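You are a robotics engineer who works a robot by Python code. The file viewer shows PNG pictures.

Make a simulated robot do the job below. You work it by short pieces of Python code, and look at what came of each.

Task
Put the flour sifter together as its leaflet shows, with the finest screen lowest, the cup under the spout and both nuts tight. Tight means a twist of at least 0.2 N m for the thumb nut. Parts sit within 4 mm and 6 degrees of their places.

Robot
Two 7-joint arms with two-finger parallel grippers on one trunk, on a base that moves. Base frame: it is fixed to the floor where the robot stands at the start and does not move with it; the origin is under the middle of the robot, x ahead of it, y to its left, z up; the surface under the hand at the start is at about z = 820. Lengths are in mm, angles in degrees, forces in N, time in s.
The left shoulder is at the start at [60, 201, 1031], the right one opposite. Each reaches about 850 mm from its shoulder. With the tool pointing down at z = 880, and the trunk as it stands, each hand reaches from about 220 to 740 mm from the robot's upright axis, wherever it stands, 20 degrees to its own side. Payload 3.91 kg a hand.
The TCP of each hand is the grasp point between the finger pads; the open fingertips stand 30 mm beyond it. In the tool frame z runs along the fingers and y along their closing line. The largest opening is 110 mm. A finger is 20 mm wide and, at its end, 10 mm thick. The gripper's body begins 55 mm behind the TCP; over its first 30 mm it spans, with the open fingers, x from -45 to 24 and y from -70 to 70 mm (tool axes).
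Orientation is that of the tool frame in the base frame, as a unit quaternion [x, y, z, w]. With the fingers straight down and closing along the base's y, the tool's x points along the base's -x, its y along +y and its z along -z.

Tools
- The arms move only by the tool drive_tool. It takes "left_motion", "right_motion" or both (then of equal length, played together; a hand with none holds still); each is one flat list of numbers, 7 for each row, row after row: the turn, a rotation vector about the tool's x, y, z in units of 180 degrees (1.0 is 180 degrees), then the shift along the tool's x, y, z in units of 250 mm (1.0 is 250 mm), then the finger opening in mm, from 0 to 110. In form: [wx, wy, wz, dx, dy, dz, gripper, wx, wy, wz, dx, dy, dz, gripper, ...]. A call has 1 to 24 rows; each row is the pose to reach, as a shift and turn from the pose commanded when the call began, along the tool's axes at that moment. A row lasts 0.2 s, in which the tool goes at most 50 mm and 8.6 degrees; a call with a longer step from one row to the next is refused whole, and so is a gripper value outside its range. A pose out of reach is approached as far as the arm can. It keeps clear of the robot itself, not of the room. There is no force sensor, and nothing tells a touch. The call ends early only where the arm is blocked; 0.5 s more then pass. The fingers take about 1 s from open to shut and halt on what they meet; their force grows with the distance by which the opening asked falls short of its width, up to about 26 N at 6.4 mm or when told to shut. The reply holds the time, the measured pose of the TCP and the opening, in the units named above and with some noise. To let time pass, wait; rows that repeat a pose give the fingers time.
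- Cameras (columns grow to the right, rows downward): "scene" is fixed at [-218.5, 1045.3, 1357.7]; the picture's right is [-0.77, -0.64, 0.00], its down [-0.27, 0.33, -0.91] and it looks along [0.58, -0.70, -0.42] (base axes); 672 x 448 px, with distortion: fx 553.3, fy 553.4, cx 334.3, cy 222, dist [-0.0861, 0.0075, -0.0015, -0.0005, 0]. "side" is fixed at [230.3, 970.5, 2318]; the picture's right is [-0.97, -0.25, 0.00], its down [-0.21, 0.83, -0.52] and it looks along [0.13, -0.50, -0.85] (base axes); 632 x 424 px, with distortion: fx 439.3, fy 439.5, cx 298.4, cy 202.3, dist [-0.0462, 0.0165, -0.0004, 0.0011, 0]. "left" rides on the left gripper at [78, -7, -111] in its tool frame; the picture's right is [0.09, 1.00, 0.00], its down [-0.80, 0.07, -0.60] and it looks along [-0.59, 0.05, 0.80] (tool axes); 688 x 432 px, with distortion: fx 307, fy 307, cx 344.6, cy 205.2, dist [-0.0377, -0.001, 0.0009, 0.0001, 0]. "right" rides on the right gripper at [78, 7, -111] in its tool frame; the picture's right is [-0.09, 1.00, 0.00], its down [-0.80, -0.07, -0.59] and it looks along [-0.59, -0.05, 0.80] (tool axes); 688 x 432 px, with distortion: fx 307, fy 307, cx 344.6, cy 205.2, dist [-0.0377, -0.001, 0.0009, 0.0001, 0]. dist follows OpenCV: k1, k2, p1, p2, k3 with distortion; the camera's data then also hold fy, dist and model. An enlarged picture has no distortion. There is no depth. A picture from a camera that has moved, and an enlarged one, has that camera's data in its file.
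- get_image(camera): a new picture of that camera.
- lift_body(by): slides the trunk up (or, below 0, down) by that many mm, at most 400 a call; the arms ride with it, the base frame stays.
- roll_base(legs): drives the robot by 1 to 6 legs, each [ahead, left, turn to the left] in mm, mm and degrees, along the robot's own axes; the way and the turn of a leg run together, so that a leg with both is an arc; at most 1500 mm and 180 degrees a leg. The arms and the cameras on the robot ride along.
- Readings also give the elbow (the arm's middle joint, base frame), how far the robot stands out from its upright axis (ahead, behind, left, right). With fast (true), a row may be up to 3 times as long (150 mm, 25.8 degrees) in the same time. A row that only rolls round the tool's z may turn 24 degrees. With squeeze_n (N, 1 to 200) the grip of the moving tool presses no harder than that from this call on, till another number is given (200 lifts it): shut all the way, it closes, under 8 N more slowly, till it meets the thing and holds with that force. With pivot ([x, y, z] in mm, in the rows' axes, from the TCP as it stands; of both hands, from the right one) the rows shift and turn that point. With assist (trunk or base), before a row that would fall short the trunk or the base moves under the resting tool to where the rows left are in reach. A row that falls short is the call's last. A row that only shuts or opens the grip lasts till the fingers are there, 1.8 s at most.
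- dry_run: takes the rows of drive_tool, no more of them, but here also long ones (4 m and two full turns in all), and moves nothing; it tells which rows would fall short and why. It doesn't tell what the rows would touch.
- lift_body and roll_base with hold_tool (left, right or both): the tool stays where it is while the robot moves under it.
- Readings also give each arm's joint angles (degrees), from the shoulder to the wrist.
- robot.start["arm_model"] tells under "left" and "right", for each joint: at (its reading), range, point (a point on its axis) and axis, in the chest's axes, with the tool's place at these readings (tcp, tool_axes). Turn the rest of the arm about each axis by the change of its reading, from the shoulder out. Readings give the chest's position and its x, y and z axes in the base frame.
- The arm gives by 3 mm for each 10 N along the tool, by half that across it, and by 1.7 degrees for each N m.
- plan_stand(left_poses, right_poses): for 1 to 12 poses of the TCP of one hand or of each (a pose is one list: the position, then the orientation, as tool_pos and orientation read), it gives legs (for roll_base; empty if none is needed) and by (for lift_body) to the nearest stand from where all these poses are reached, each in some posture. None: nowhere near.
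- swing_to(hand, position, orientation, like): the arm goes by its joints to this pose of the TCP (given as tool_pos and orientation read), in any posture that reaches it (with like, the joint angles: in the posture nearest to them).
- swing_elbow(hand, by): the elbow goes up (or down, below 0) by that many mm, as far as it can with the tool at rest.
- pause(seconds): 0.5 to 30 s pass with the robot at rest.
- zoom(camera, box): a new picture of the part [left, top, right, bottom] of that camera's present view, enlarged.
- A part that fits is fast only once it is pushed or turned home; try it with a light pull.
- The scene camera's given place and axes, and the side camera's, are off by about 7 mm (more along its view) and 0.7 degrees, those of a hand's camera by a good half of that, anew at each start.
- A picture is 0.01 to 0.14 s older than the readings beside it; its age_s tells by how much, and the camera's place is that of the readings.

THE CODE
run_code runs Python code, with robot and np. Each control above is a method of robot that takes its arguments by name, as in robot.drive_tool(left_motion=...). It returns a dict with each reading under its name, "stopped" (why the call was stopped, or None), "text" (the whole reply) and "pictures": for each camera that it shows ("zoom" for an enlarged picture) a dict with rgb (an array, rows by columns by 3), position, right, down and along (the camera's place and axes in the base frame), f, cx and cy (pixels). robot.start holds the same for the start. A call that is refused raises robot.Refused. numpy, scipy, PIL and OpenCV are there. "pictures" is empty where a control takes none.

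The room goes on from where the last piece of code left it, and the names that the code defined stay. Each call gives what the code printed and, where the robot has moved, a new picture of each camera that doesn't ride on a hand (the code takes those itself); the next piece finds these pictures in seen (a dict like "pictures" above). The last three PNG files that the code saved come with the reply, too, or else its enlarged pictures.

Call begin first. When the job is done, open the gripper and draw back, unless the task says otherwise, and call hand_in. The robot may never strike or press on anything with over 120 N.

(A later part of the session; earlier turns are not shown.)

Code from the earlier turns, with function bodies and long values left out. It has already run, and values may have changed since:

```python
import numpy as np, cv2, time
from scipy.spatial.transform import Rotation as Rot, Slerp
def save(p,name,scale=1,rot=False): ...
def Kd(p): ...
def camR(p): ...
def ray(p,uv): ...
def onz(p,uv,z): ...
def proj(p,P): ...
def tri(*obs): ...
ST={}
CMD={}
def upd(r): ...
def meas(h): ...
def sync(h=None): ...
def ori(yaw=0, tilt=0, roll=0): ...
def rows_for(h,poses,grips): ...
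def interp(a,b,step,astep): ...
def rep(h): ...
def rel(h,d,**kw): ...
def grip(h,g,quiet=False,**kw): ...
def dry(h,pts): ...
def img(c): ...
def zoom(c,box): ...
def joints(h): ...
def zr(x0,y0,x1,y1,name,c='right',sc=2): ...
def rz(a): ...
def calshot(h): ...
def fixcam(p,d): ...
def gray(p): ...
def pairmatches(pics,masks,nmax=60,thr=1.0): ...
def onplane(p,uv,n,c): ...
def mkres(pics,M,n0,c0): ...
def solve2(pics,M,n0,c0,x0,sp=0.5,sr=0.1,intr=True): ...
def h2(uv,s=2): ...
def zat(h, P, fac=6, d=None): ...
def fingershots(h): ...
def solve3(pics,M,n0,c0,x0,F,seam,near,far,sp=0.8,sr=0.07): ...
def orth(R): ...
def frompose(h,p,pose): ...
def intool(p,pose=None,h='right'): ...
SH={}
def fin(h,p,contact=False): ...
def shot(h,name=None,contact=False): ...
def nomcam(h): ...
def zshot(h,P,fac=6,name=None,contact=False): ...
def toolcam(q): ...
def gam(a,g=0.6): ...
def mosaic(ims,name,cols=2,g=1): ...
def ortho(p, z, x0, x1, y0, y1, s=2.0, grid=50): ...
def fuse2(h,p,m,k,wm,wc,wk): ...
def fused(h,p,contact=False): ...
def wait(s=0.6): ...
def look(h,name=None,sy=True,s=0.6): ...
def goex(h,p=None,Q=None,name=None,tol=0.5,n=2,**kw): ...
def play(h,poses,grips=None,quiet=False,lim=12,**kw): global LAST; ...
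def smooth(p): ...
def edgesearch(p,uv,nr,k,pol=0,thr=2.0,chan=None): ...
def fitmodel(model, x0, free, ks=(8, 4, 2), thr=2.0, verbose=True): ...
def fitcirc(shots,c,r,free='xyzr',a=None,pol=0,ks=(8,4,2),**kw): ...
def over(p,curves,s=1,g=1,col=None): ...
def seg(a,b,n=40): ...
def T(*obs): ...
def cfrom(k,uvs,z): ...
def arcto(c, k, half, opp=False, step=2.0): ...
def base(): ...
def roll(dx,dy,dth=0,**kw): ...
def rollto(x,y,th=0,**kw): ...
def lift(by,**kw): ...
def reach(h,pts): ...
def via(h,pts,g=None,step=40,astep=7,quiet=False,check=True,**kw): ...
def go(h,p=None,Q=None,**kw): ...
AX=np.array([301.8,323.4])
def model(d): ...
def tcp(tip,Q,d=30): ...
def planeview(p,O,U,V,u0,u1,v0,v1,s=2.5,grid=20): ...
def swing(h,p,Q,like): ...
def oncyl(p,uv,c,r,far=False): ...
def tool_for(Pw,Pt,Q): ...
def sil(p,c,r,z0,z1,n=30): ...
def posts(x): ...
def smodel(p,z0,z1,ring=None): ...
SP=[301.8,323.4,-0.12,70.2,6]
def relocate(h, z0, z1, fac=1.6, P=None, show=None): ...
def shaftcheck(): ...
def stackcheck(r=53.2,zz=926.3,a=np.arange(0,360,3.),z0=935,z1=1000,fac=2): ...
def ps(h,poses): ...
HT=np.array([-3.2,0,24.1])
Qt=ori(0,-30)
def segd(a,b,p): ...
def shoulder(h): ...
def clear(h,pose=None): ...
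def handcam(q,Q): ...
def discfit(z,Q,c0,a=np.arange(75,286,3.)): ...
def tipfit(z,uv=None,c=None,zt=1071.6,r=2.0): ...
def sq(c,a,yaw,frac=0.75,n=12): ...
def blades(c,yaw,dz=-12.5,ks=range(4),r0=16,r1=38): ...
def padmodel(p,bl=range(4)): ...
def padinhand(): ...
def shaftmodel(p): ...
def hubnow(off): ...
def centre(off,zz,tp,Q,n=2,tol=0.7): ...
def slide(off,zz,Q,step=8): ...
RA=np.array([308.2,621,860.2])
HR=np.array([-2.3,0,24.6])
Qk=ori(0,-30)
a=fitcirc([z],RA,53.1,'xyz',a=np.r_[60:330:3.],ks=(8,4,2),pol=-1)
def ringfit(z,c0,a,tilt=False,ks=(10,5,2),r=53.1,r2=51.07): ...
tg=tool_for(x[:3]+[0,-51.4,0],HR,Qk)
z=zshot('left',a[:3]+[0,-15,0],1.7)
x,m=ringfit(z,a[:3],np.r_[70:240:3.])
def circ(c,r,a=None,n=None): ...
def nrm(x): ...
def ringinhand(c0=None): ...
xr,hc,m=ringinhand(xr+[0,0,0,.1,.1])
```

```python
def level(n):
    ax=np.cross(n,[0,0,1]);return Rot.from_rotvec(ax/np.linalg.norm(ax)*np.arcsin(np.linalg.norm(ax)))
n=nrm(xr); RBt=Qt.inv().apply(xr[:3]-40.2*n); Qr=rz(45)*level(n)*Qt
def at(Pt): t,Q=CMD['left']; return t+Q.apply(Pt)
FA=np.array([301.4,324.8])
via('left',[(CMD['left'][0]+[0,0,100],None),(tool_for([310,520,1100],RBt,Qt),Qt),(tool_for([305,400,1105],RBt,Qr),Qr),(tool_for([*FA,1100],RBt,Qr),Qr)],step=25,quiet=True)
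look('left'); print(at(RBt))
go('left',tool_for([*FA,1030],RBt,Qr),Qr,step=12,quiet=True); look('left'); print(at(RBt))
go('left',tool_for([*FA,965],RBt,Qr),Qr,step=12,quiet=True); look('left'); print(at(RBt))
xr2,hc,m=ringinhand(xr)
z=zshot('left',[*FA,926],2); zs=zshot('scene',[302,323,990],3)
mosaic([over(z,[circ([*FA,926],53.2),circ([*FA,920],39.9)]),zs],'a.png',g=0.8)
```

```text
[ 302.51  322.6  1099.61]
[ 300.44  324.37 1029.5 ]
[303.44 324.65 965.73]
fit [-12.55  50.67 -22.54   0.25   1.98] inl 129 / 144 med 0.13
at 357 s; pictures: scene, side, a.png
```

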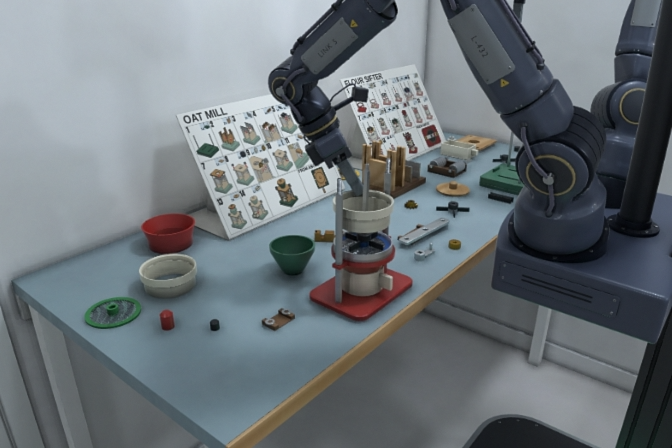

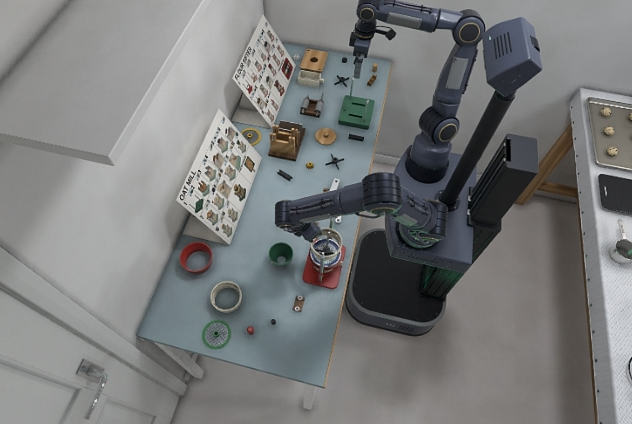

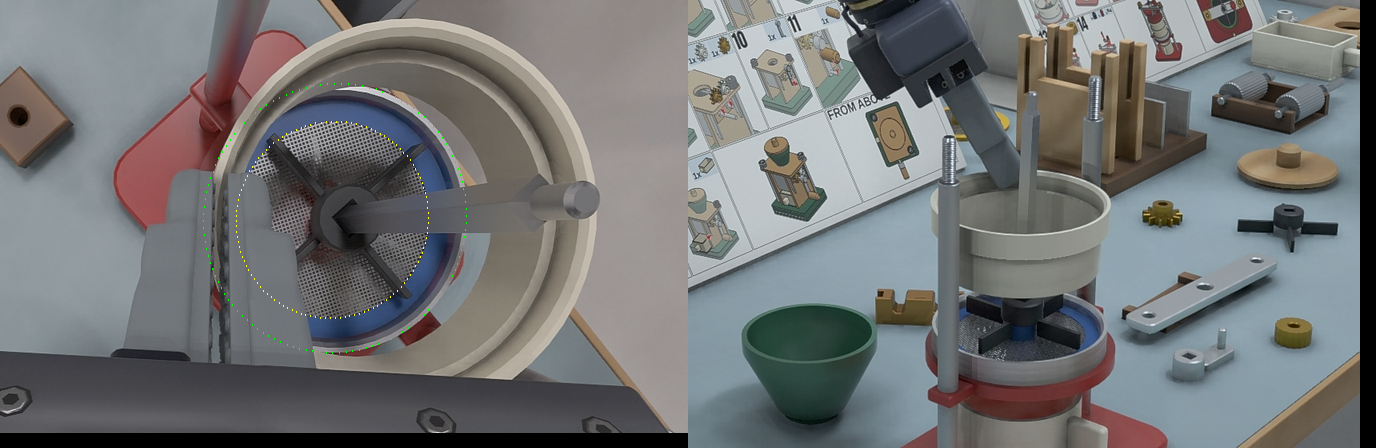

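```python
n=nrm(xr2); RBt=Qt.inv().apply(xr2[:3]-40.2*n); Qr=rz(45)*level(n)*Qt
f=fitcirc([z],[*FA,926],53.2,'xyz',a=np.r_[55:215:2.],ks=(5,3,2),pol=-1)
g=fitcirc([z],[*FA,920],39.9,'xyz',a=np.r_[30:250:2.],ks=(5,3,2),pol=(-1,0,1))
tgt=np.r_[f[:2],f[2]+4]
go('left',tool_for(tgt,RBt,Qr),Qr,step=8,quiet=True); look('left'); print(at(RBt))
z=zshot('left',[*FA,926],2); g2=fitcirc([z],g[:3],39.9,'xyz',a=np.r_[30:250:2.],ks=(6,3,2),pol=(-1,0,1))
fc=g2[:3]+(f[:3]-g[:3]); print('funnel - ring',fc-at(RBt))
mosaic([over(z,[circ(g2[:3],39.9)]),zshot('scene',[302,323,940],6)],'a.png',g=0.8)
```

```text
fit [300.85 325.7  925.31  53.2 ] inl 67 / 80 med 0.07
fit [301.1  325.24 919.69  39.9 ] inl 93 / 110 med 0.07
[301.13 327.13 927.81]
fit [301.98 325.99 919.    39.9 ] inl 93 / 110 med 0.13
funnel - ring [ 0.6  -0.68 -3.18]
at 359 s; pictures: scene, side, a.png
```

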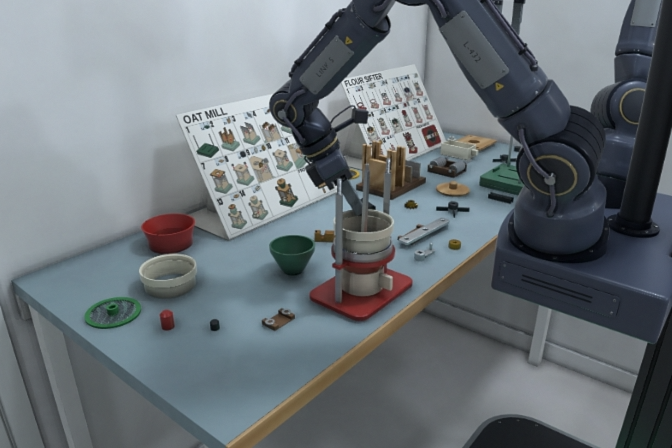

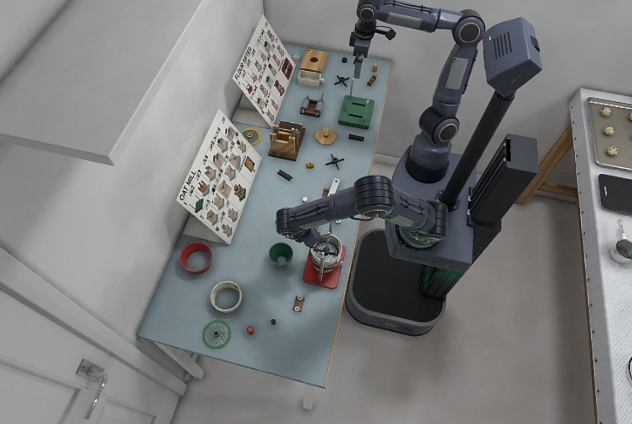

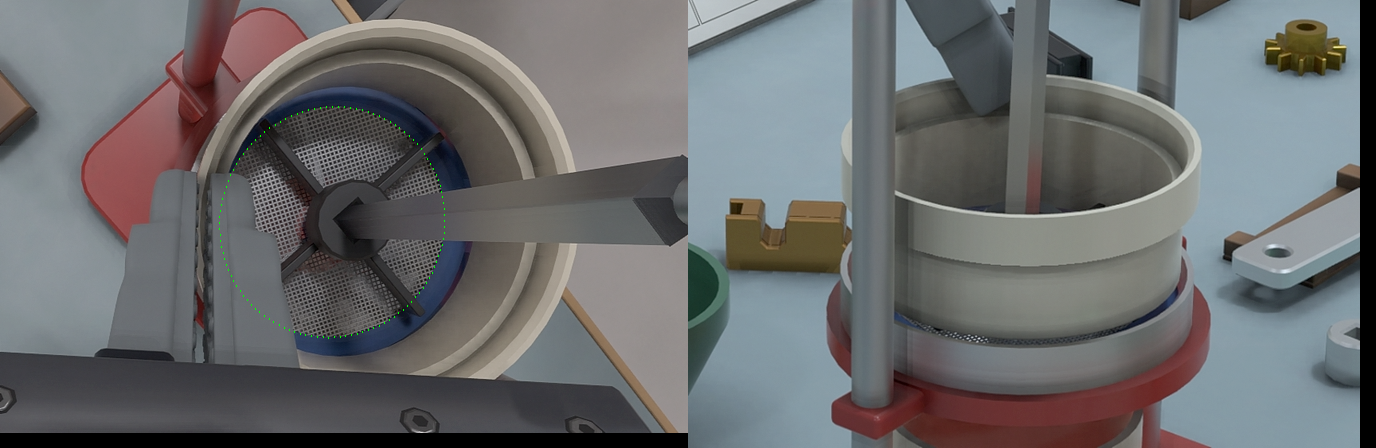

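```python
rel('left',[0.8,-0.3,-4],step=2,quiet=True); rel('left',[0,0,-4],step=2,quiet=True); wait(); rep('left')
s1=zshot('scene',[302,323,940],6)
grip('left',14); wait()
rel('left',[3,0,22],step=6,quiet=True); rel('left',[15,5,50],step=15,quiet=True)
look('left'); z=zshot('left',[302,323,950],1.8)
r1=fitcirc([z],[*FA,960],53.1,'xyz',a=np.r_[40:260:2.],ks=(8,4,2),pol=-1)
zs=zshot('scene',[302,323,940],6)
mosaic([s1,over(zs,[circ([*FA,960],53.1)]),over(z,[circ(r1[:3],53.1)])],'a.png',g=0.8)
```

```text
left pos [347.4 297.5 982.6] err [ 0.72 -2.24  1.26] rot err [ 0.01  0.24 -0.12] w 2.0 t 360.8
left pos [346.3 298.7 981.9] err [-0.38 -1.04  0.56] rot err [0.01 0.39 0.12] w 14.1 t 361.6
fit [300.41 324.91 960.    53.1 ] inl 102 / 110 med 0.09
at 365 s; pictures: scene, side, a.png
```

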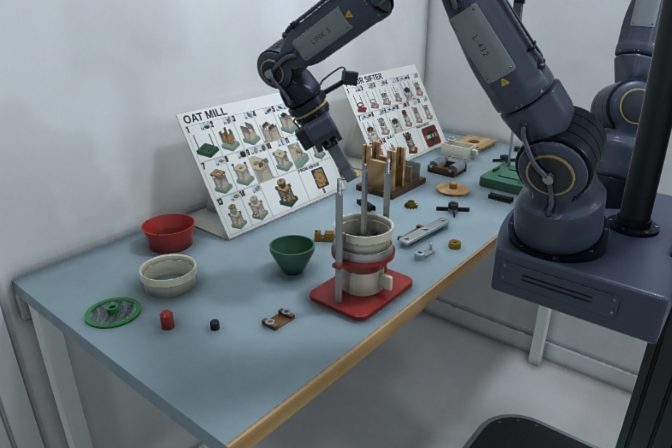

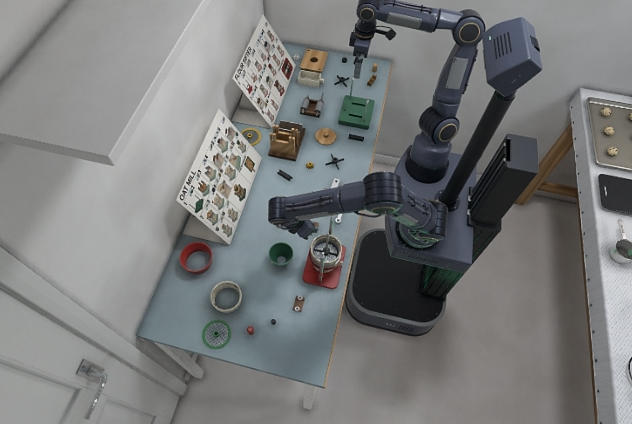

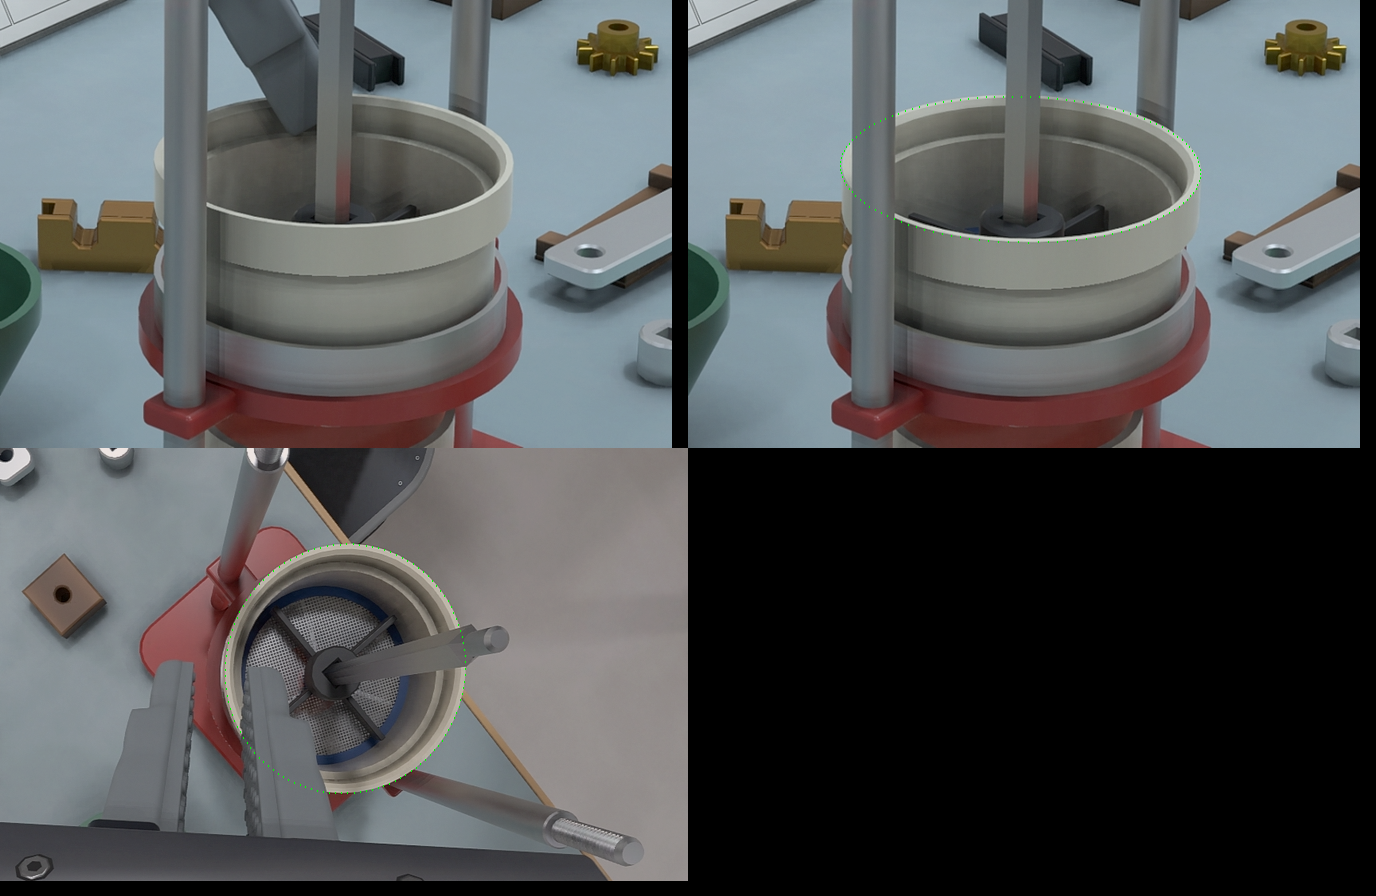

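```python
via('left',[(CMD['left'][0]+[10,0,110],None),([330,480,1200],ori(0,0))],g=40,quiet=True)
rollto(35,0)
joints('right')
via('right',[([560,-240,1150],ori(0,0)),([660,-215,1090],ori(0,10))],g=110,quiet=True); look('right','y1'); z=zshot('right',[770,-220,860],1.7,'y1z')
go('right',[640,-330,1130],ori(25,10),quiet=True); look('right','y2'); z2=zshot('right',[770,-220,860],1.7,'y2z'); joints('right')
mosaic([SH['y1'],SH['y2'],z,z2],'a.png',g=0.9)
```

```text
base [33.0, 1.6, 0.1] trunk [-574.0, 16.0] out [433.0, 287.0, 500.0, 374.0]
right [-31.2, 1.2, -27.4, 85.1, -19.6, 94.8, 2.4] elbow [99.8, -315.5, 1450.6] chest [35.6, 1.1, 1129.0]
right [-0.5, 37.9, -15.9, 58.0, -3.8, 72.8, -37.1] elbow [301.1, -290.2, 1380.9] chest [35.4, 0.3, 1129.5]
at 376 s; pictures: scene, side, a.png
```

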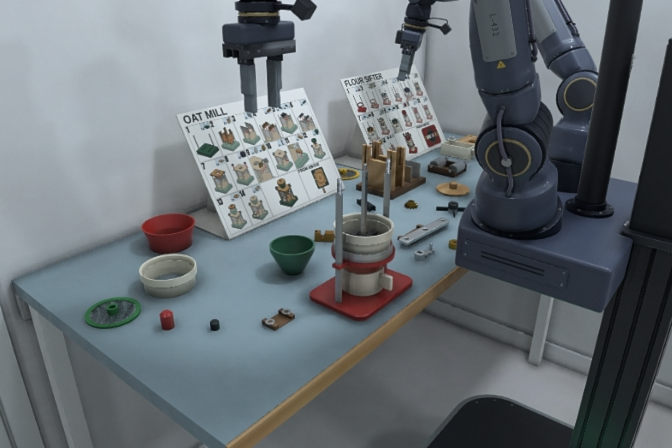

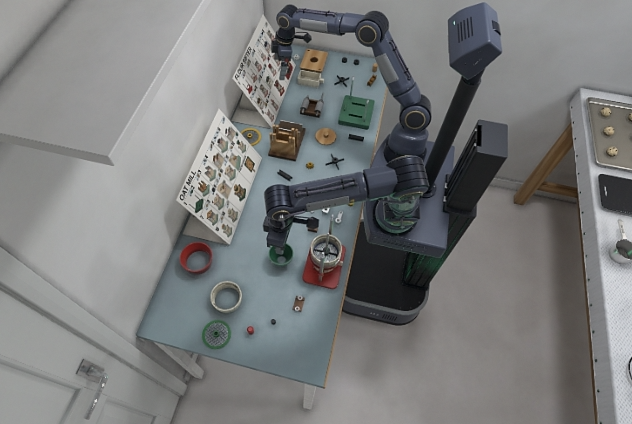

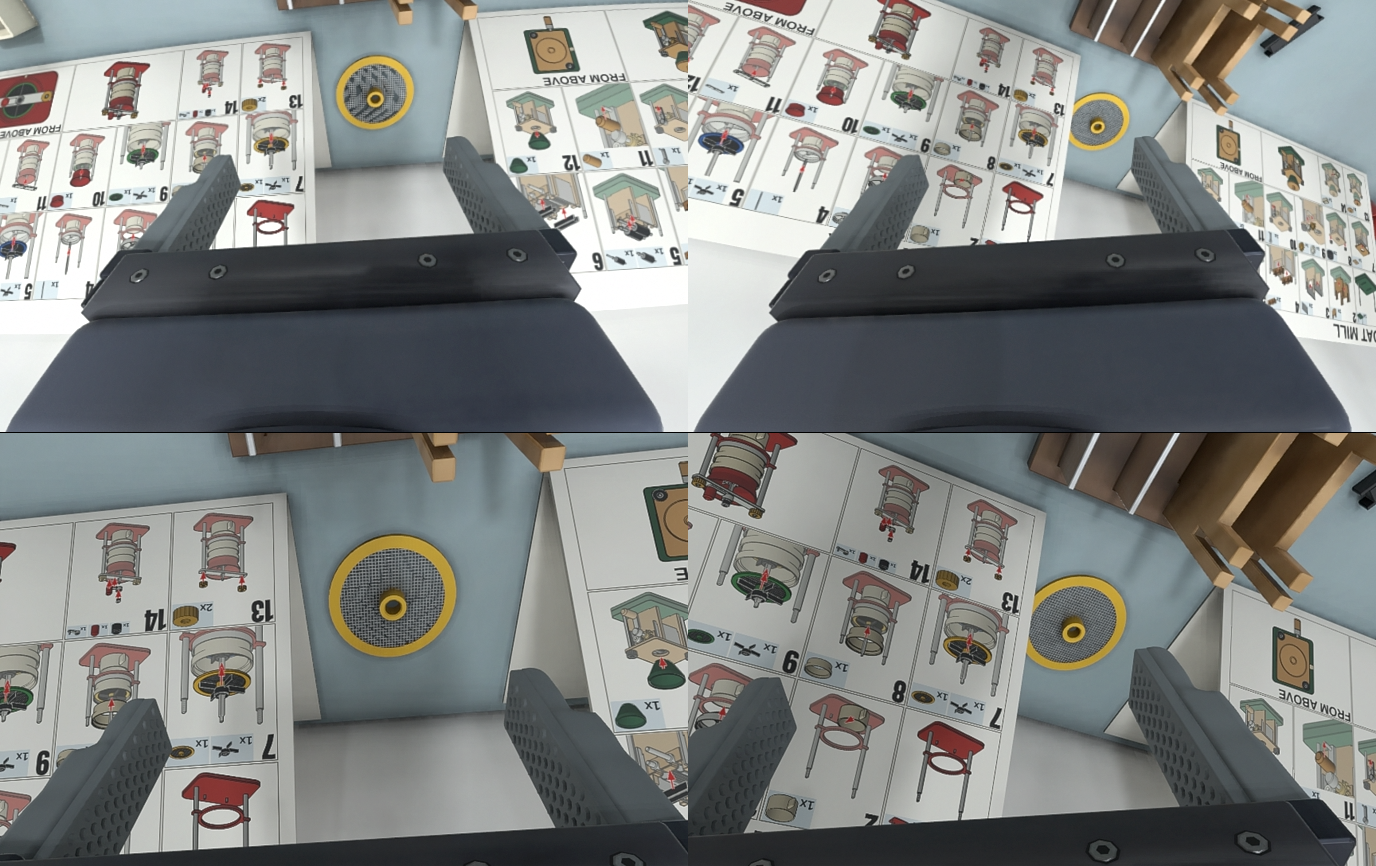

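```python
print('hub',T(('y1z',(393,607-433)),('y2z',(1074-688,631-433))))
print('sifter leaflet corner',onz(z,(287,494-433),821),'foot end',onz(z,(321,719-433),821),'oat corner',onz(z,(548,466-433),821))
print('wall',onz(z,(420,717-433),820))
n=np.array([-0.866,0,0.5]);c=n@np.array([onz(z,(287,61),821)[0],0,821])
print('edge',onplane(z,np.array([(291,267),(296,407)]),n,c), onplane(z,np.array([(566,140),(590,290)]),n,c))
print('rack posts',T(('y1z',(442,470-433)),('y2z',(1223-688,579-433))),T(('y1z',(551,459-433)),('y2z',(1282-688,601-433))))
Y=fitcirc([z],[*onz(z,(393,166),824.5)],48.4,'xyz',a=np.r_[-100:100:2.],ks=(8,4,2))
YH=Y[:3]+[0,0,10]
for Q in(ori(150,-30),ori(180,-30),ori(0,25),ori(0,35)):
    print(reach('right',[([640,-220,1100],ori(0,10)),([640,-220,1100],Q),(tool_for(YH+[0,0,100],HT,Q),Q),(tool_for(YH,HT,Q),Q)]))
```

```text
hub (array([ 750.16, -180.98,  829.7 ]), [1.3, 1.3])
sifter leaflet corner [ 669.99 -249.18  821.  ] foot end [ 862.18 -249.3   821.  ] oat corner [668.88 -79.73 821.  ]
wall [ 869.31 -156.44  820.  ]
edge [[ 743.18 -250.41  947.77]
 [ 784.9  -249.84 1020.03]] [[708.7  -79.94 888.04]
 [756.94 -81.4  971.59]]
rack posts (array([ 630.19, -167.15,  944.52]), [0.8, 0.8]) (array([ 630.36, -120.8 ,  942.44]), [1.2, 1.2])
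fit [ 749.59 -181.5   824.82   48.4 ] inl 100 / 100 med 0.03
(True, 'every row is in reach')
(True, 'every row is in reach')
(True, 'every row is in reach')
(True, 'every row is in reach')
at 376 s; pictures: scene, side
```

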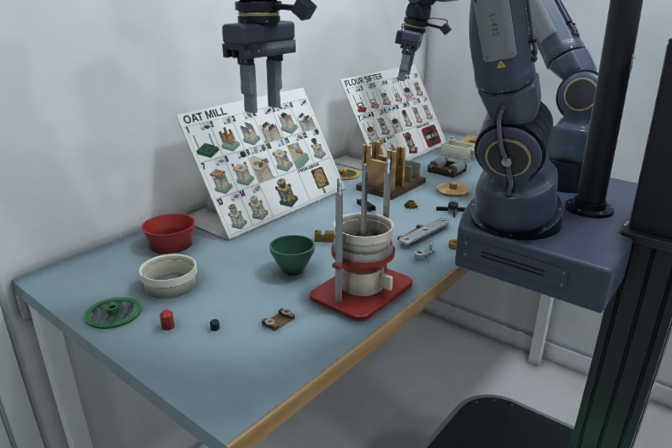

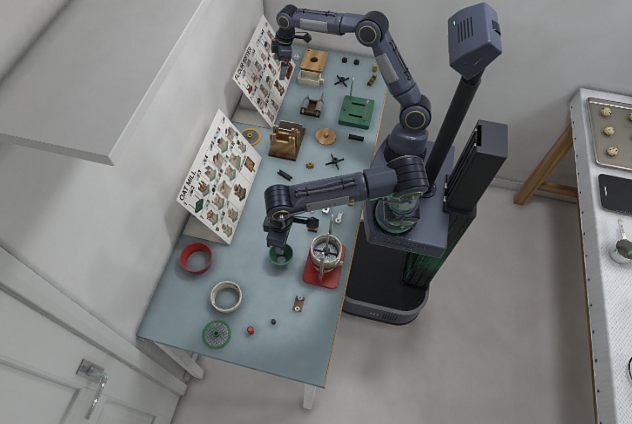

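```python
HY=np.array([-2.7,0,23.65]); Qy=ori(180,-18)
via('right',[([640,-200,1110],ori(25,0)),([650,-185,1110],ori(100,0)),([660,-182,1110],ori(178,-10)),(tool_for(YH+[0,0,230],HY,Qy),Qy),(tool_for(YH+[0,0,110],HY,Qy),Qy)],g=36,step=25,quiet=True)
look('right'); joints('right'); z=zshot('right',YH,2,'y3z')
Y=fitcirc([z],Y[:3],48.4,'xyz',a=np.r_[-100:100:2.],ks=(8,4,2)); YH=Y[:3]+[0,0,10]
go('right',tool_for(YH+[0,0,22],HY,Qy),Qy,step=12,quiet=True); look('right'); z=zshot('right',YH,2,'y4z')
Y=fitcirc([z],Y[:3],48.4,'xyz',a=np.r_[-100:100:2.],ks=(8,4,2)); YH=Y[:3]+[0,0,10]; print(tool_for(YH,HY,Qy)-CMD['right'][0])
mosaic([over(z,[circ(Y[:3],48.4),circ(YH,10)]),zshot('scene',[720,-181,920],4),zshot('side',[720,-181,920],5)],'a.png',g=0.9)
```

```text
right [0.6, 63.8, 9.0, 50.4, -35.8, 53.0, -162.1] elbow [394.6, -254.5, 1269.2] chest [36.7, 0.5, 1130.3]
fit [ 747.78 -180.76  822.99   48.4 ] inl 96 / 100 med 0.06
fit [ 748.56 -181.32  823.69   48.4 ] inl 100 / 100 med 0.08
[  1.4   -0.28 -23.99]
at 387 s; pictures: scene, side, a.png
```

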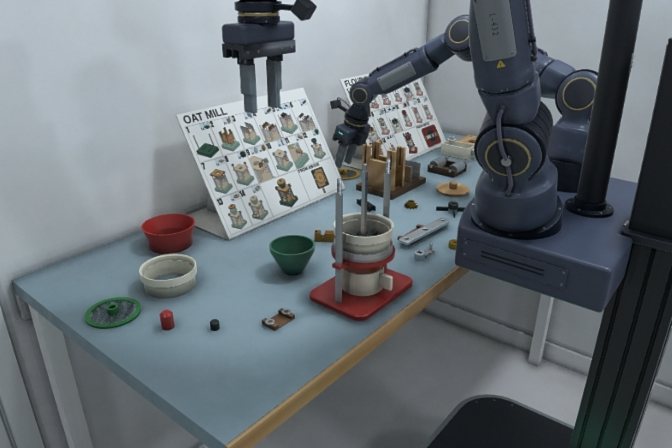

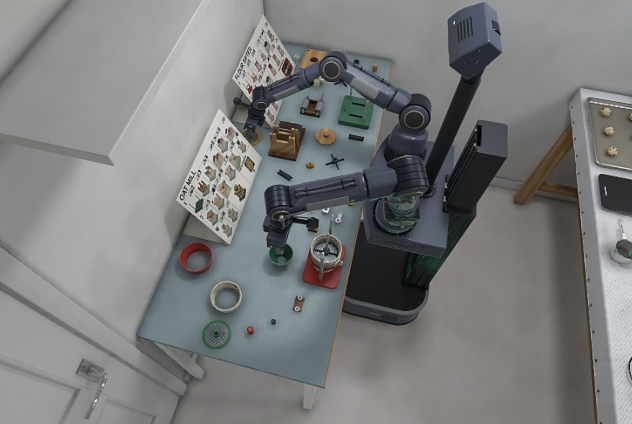

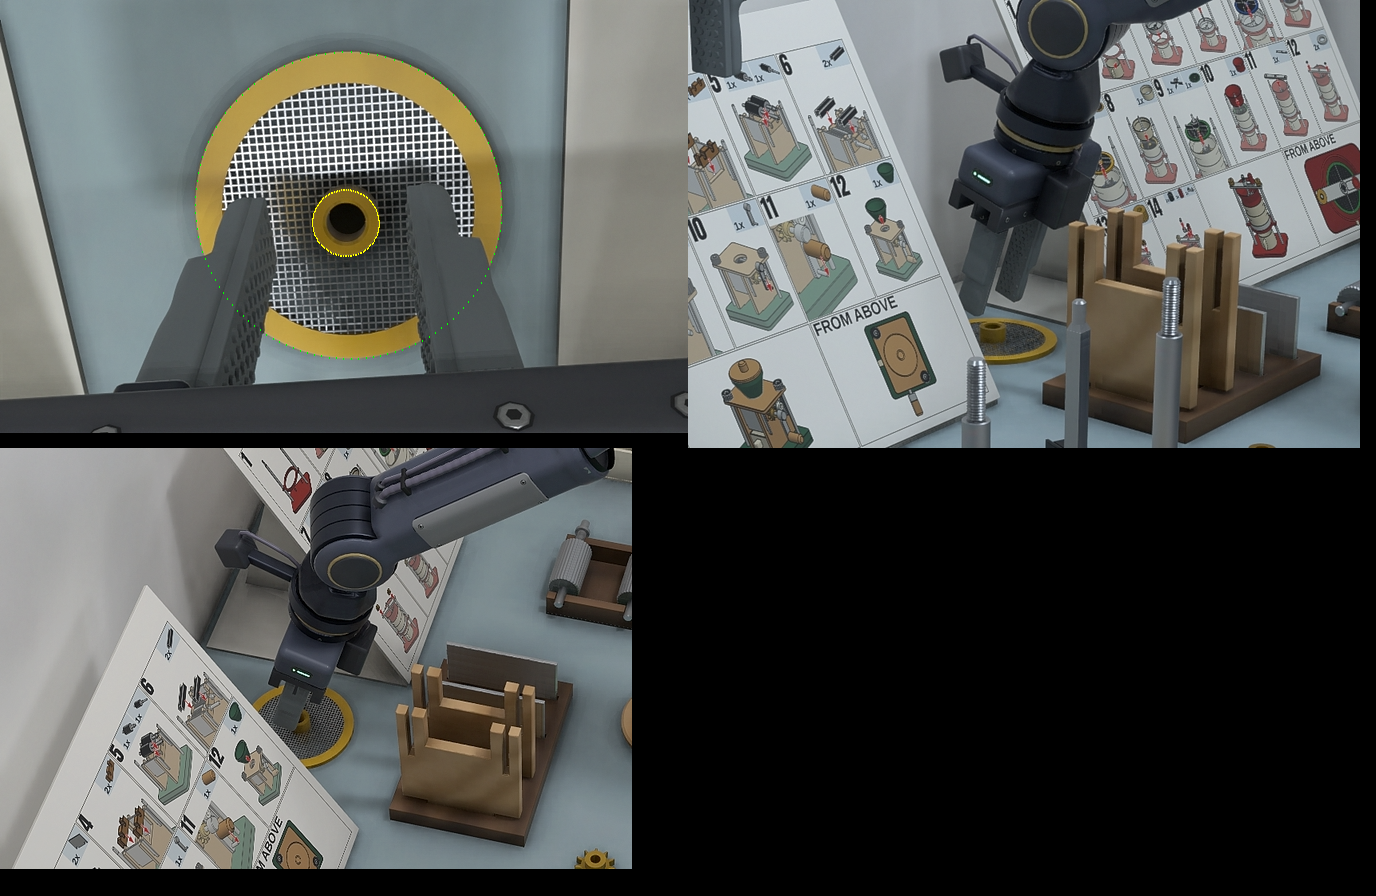

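```python
go('right',tool_for(YH,HY,Qy),Qy,step=5,quiet=True); wait()
grip('right',0); wait(); gz=look('right',sy=False)['tool'][0][2]
rel('right',[0,0,20],step=5,quiet=True); wait(); print(ST['right_width'])
a=zshot('right',YH+[0,0,20],2)
if ST['right_width']>14:
    Qs=ori(165,-18); YS=np.array([565,90,YH[2]])
    via('right',[(tool_for(YH+[0,0,190],HY,Qy),Qy),(tool_for([600,-150,1030],HY,Qs),Qs),(tool_for([565,90,1000],HY,Qs),Qs),(tool_for(YS+[0,0,25],HY,Qs),Qs)],step=25,quiet=True)
    look('right'); joints('right'); clear('right')
    mosaic([a,zshot('right',YS,1.5),zshot('scene',YS,4)],'a.png',g=0.9)
```

```text
right pos [ 744.3 -181.4  857.3] err [ 0.48 -0.08  0.28] rot err [-0.68  0.28 -0.11] w 19.0 t 390.0
19.0
right [-36.4, 71.1, -3.9, 77.3, -44.5, 39.7, -96.2] elbow [351.5, -60.8, 1295.5] chest [36.6, 2.3, 1128.7]
right arm clearance to posts 193 elbow [ 351.5  -60.8 1295.5]
at 400 s; pictures: scene, side, a.png
```

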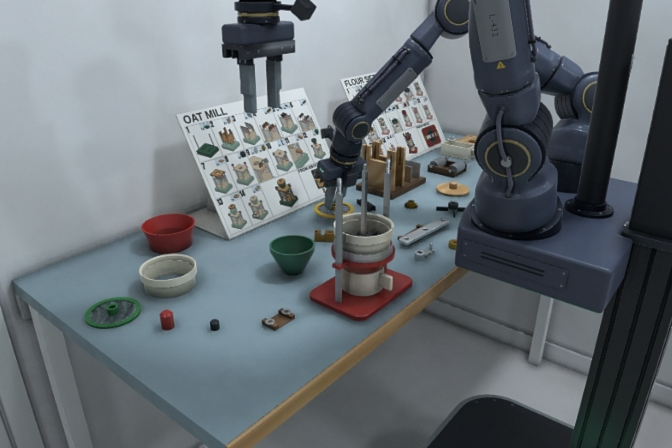

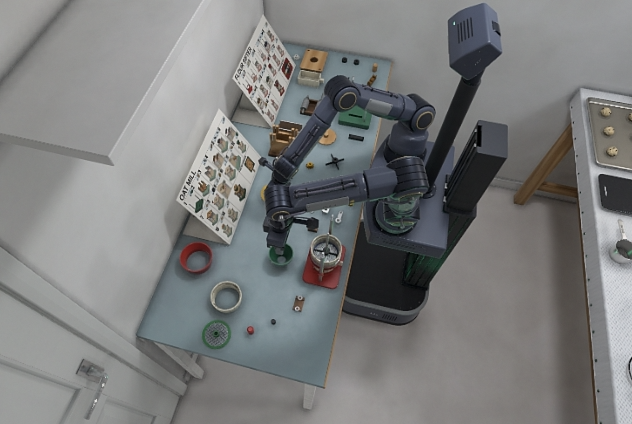

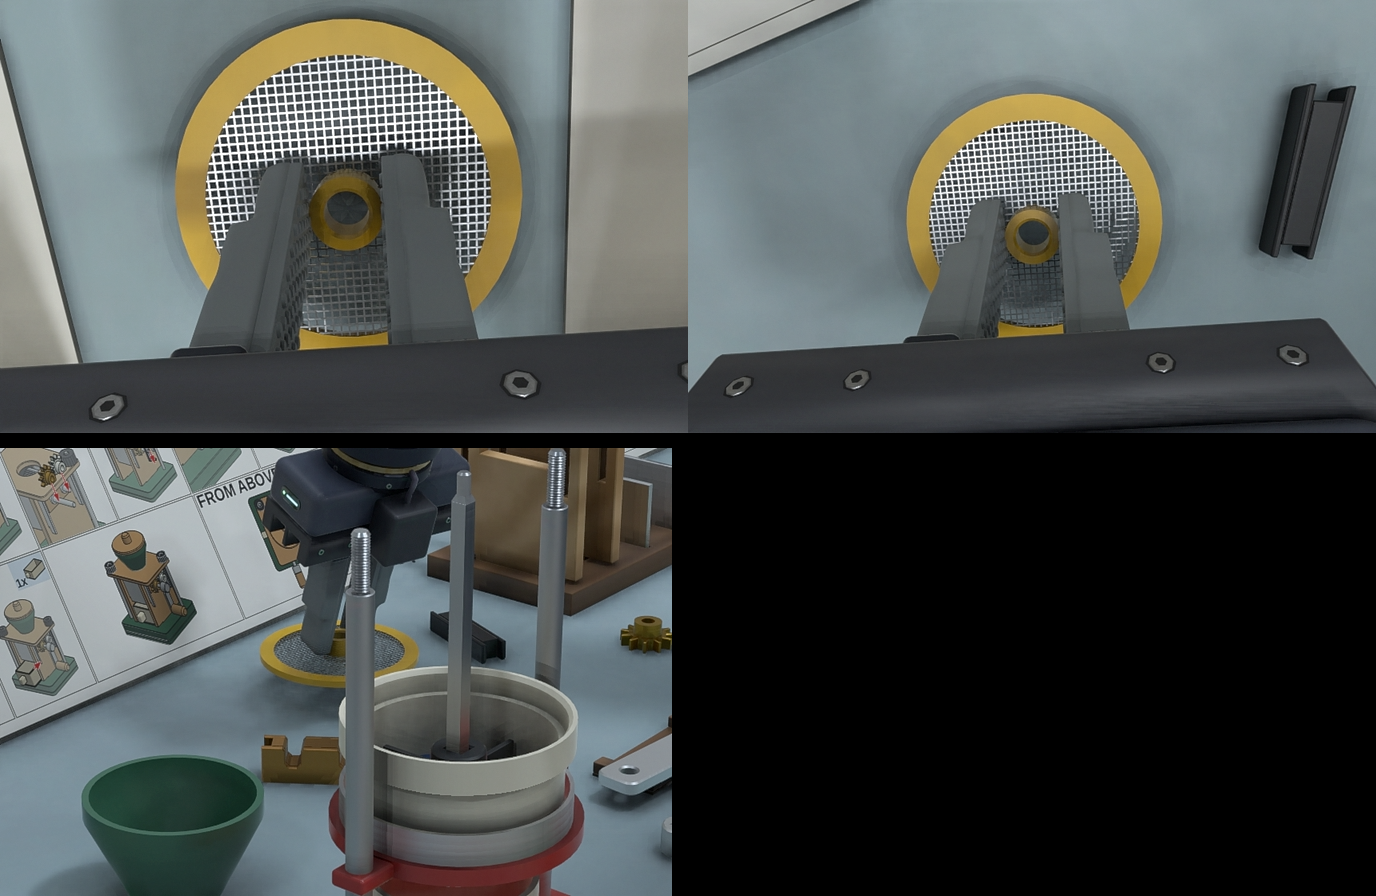

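```python
go('right',tool_for([565,90,834.6],HY,Qs),Qs,step=5,quiet=True); wait(); grip('right',40); wait()
via('right',[(CMD['right'][0]+[0,0,150],None),([480,-100,1130],ori(90,0)),([400,-280,1200],ori(0,0))],quiet=True)
rollto(-50,35)
def pickscreen_approach(B,Qk,pre):
    via('left',pre+[(tool_for(B+[0,0,100],HT,Qk),Qk)],g=36,quiet=True); look('left')
    ar=np.arange(-95,96,2.5)+180+np.degrees(np.arctan2(*(-Qk.apply([0,0,1]))[1::-1]))
    z=zshot('left',B,3); d=fitcirc([z],B-[0,0,10],48.4,'xyz',a=ar,ks=(16,8,4,2)); B=d[:3]+[0,0,10]
    if clear('left',(tool_for(B,HT,Qk),Qk))<25: raise RuntimeError('arm near posts')
    go('left',tool_for(B+[0,0,10],HT,Qk),Qk,step=15,quiet=True); look('left')
    z=zshot('left',B,2); d=fitcirc([z],B-[0,0,10],48.4,'xyz',a=ar,ks=(12,6,2)); B=d[:3]+[0,0,10]
    print(tool_for(B,HT,Qk)-CMD['left'][0])
    save(over(z,[circ(d[:3],48.4),circ(B,10)],1,0.8),'a.png'); return B
Qk=ori(110,-30)
B=pickscreen_approach(np.array([565,90,834.5]),Qk,[([400,400,1200],ori(0,0)),([460,220,1150],ori(60,-20)),([510,130,1080],ori(100,-28))])
```

```text
right pos [561.6  92.9 857.8] err [ 1.18  1.67 -0.13] rot err [0.08 0.36 0.11] w 39.8 t 403.3
base [-51.0, 32.4, 0.2] trunk [-574.0, 16.0] out [433.0, 287.0, 500.0, 382.0]
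fit [565.55  93.78 837.79  48.4 ] inl 33 / 77 med 0.43
left arm clearance to posts 105 elbow [ 316.95  255.27 1274.53]
fit [564.75  91.52 823.78  48.4 ] inl 77 / 77 med 0.10
[ -1.27  -4.83 -24.42]
at 421 s; pictures: scene, side, a.png
```

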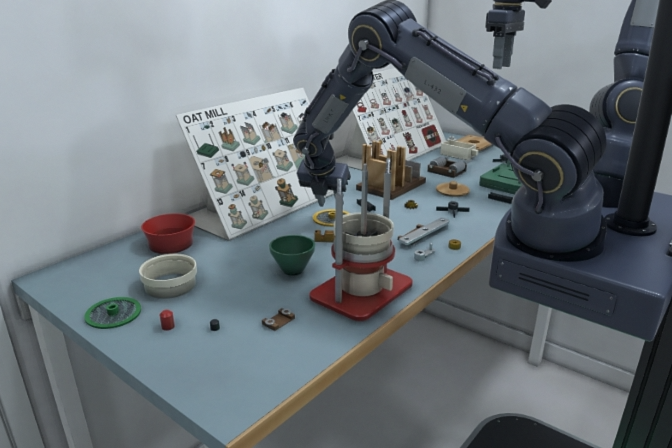

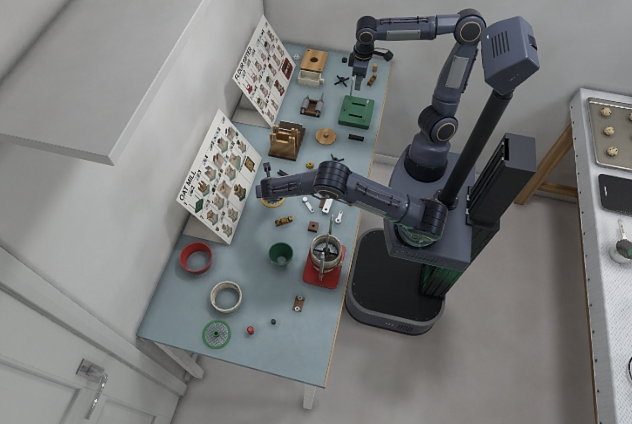

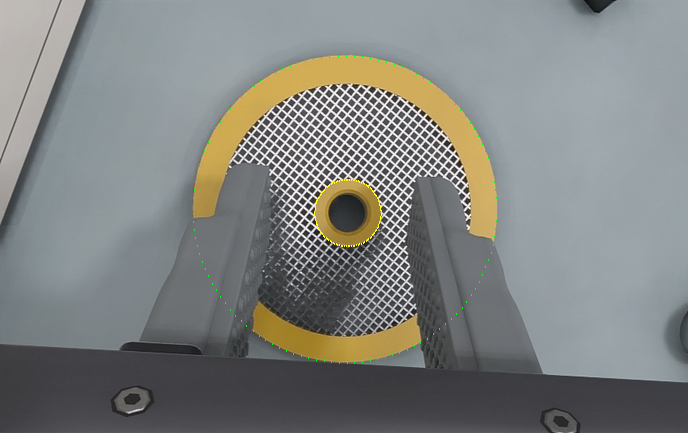

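```python
def pickscreen_grip(B,Qk):
    go('left',tool_for(B+[0,0,4],HT,Qk),Qk,step=8,quiet=True); look('left')
    ar=np.arange(-95,96,2.5)+180+np.degrees(np.arctan2(*(-Qk.apply([0,0,1]))[1::-1]))
    z=zshot('left',B,2); d=fitcirc([z],B-[0,0,10],48.4,'xyz',a=ar,ks=(12,6,2)); B=d[:3]+[0,0,10]
    go('left',tool_for(B,HT,Qk),Qk,step=3,quiet=True); wait()
    grip('left',0); wait()
    rel('left',[0,0,20],step=5,quiet=True); look('left'); zB=zshot('left',B+[0,0,20],2)
    x,hc,m=discfit(zB,Qt,Qt.apply(HT)); print('width',ST['left_width'])
    return x,over(hc,[c[1] for c in m(x)],1,0.8)
x,a=pickscreen_grip(B,Qk); SO=x[:3]
via('left',[(CMD['left'][0]+[0,0,130],None),([470,200,1160],ori(50,-28)),(np.array([*AX,1110])-SO+[50,-10,20],Qt),(np.array([301,324,1100])-SO,Qt)],step=30,quiet=True)
look('left'); z=zshot('left',hubnow(SO),6)
mosaic([a,over(z,[circ([301,324,1071.6],2)],1,0.8)],'a.png')
```

```text
fit [565.71  91.24 823.75  48.4 ] inl 77 / 77 med 0.09
left pos [561.5 100.3 855.8] err [-1.03  0.34 -0.42] rot err [-0.51 -0.23 -0.07] w 18.6 t 425.6
fit [ -9.87  -0.13 -22.6   -0.56  -0.15] inl 225 / 243 med 0.12
width 18.6
at 434 s; pictures: scene, side, a.png
```

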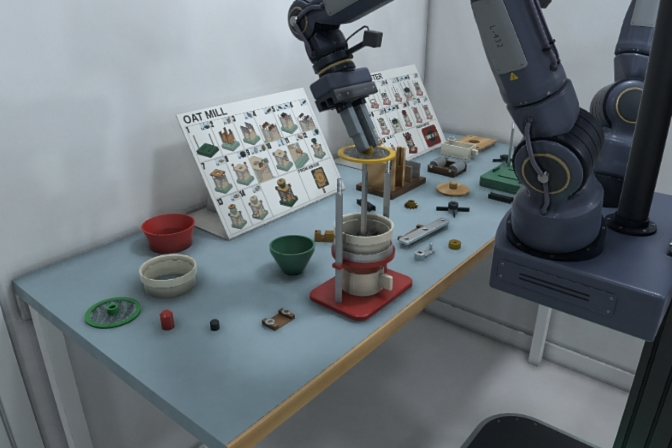

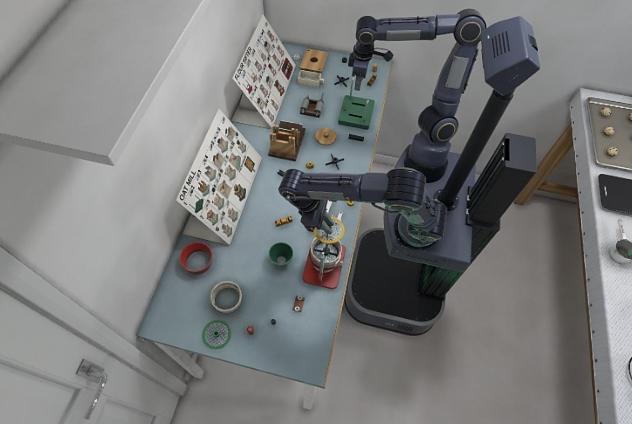

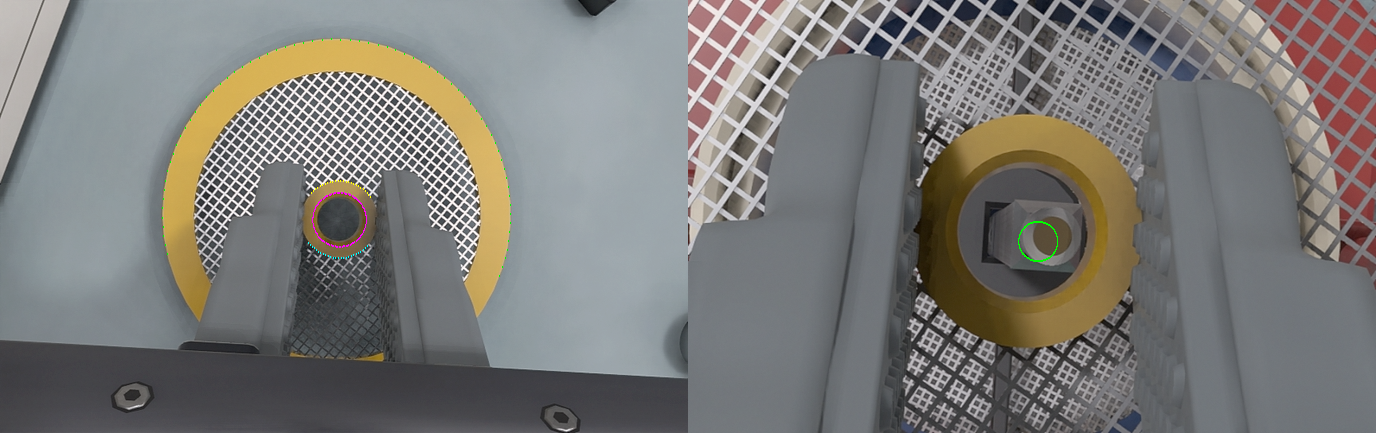

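```python
tp=tipfit(z,(364,236))
tp,d,z=centre(SO,1090,tp,Qt,tol=1.0)
a=over(z,[circ(tp,2)],1,0.8)
assert np.linalg.norm(d)<1.6
rel('left',[d[0]*.6,d[1]*.6,-8],step=4,quiet=True); rel('left',[0,0,-30],step=4,quiet=True); look('left'); print(hubnow(SO))
slide(SO,1015,Qt); slide(SO,985,Qt)
z=zshot('left',hubnow(SO),1.5); x=fitmodel(smodel(z,975,1020),SP,[0,1],ks=(10,5,3,2)); print('hub-stand',hubnow(SO)[:2]-x[:2])
mosaic([a,over(z,[m[1] for m in smodel(z,975,1020)(x)],1,0.8),zshot('scene',[302,323,965],6)],'a.png')
```

```text
fit [ 300.41  325.42 1071.6     2.  ] inl 120 / 120 med 0.07
fit [ 301.02  325.62 1071.6     2.  ] inl 120 / 120 med 0.08
tip-hub [-0.42 -0.28] hub z 1091.3381363682925
[ 300.88  326.54 1052.5 ]
hub [ 299.21  322.99 1014.  ]
hub [302.56 324.7  984.8 ]
fit [301.52 324.36  -0.12  70.2    6.  ] inl 120 / 120 med 0.13
hub-stand [1.04 0.34]
at 443 s; pictures: scene, side, a.png
```

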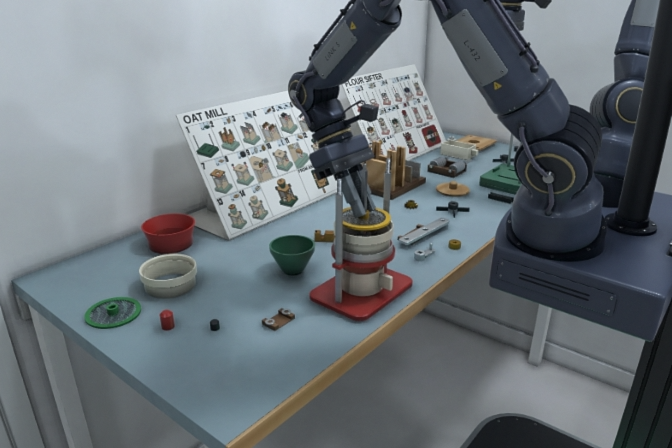

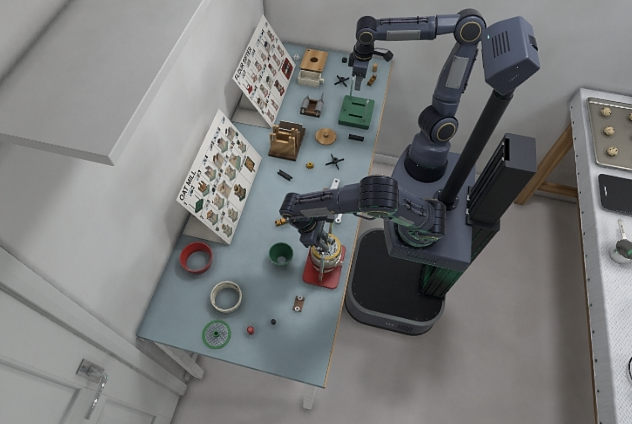

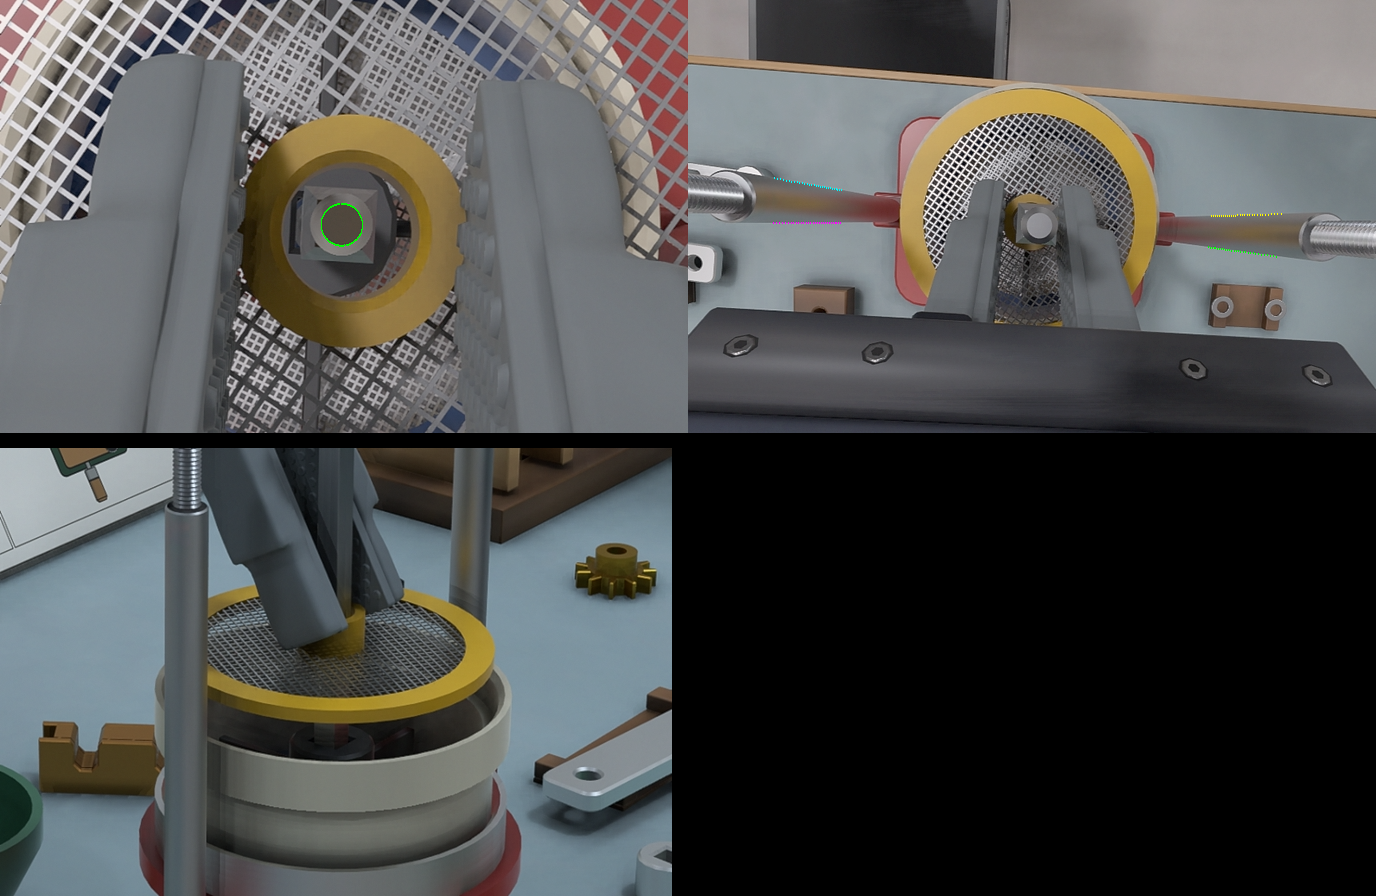

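```python
rel('left',[-1.5,0.4,-9],step=4,quiet=True); rel('left',[0,0,-10],step=2.5,quiet=True); wait(); rep('left')
grip('left',34); wait()
rel('left',[6,0,25],step=8,quiet=True); rel('left',[25,0,40],step=15,quiet=True)
look('left'); z=zshot('left',[302,323,955],1.8)
x=fitmodel(smodel(z,965,1020),SP,[0,1],ks=(10,5,3,2))
r1=fitcirc([z],[*FA,960],53.1,'xyz',a=np.r_[70:290:2.],ks=(8,4,2),pol=-1)
g=fitcirc([z],[*r1[:2],954],39.9,'xyz',a=np.r_[70:290:2.],ks=(6,3,2),pol=(1,0,-1))
mosaic([zshot('scene',[302,323,955],6),over(z,[circ(r1[:3],53.1),circ(g[:3],39.9)])],'a.png',g=0.8)
```

```text
left pos [313.1 322.7 988.9] err [ 2.15 -2.58  0.52] rot err [ 0.12  0.08 -0.11] w 18.2 t 446.2
left pos [312.8 322.8 989.3] err [ 1.85 -2.48  0.92] rot err [ 0.12  0.08 -0.11] w 34.4 t 447.0
fit [301.01 324.09  -0.12  70.2    6.  ] inl 120 / 120 med 0.11
fit [301.19 324.7  960.15  53.1 ] inl 109 / 110 med 0.07
fit [301.32 324.41 953.38  39.9 ] inl 107 / 110 med 0.09
at 451 s; pictures: scene, side, a.png
```

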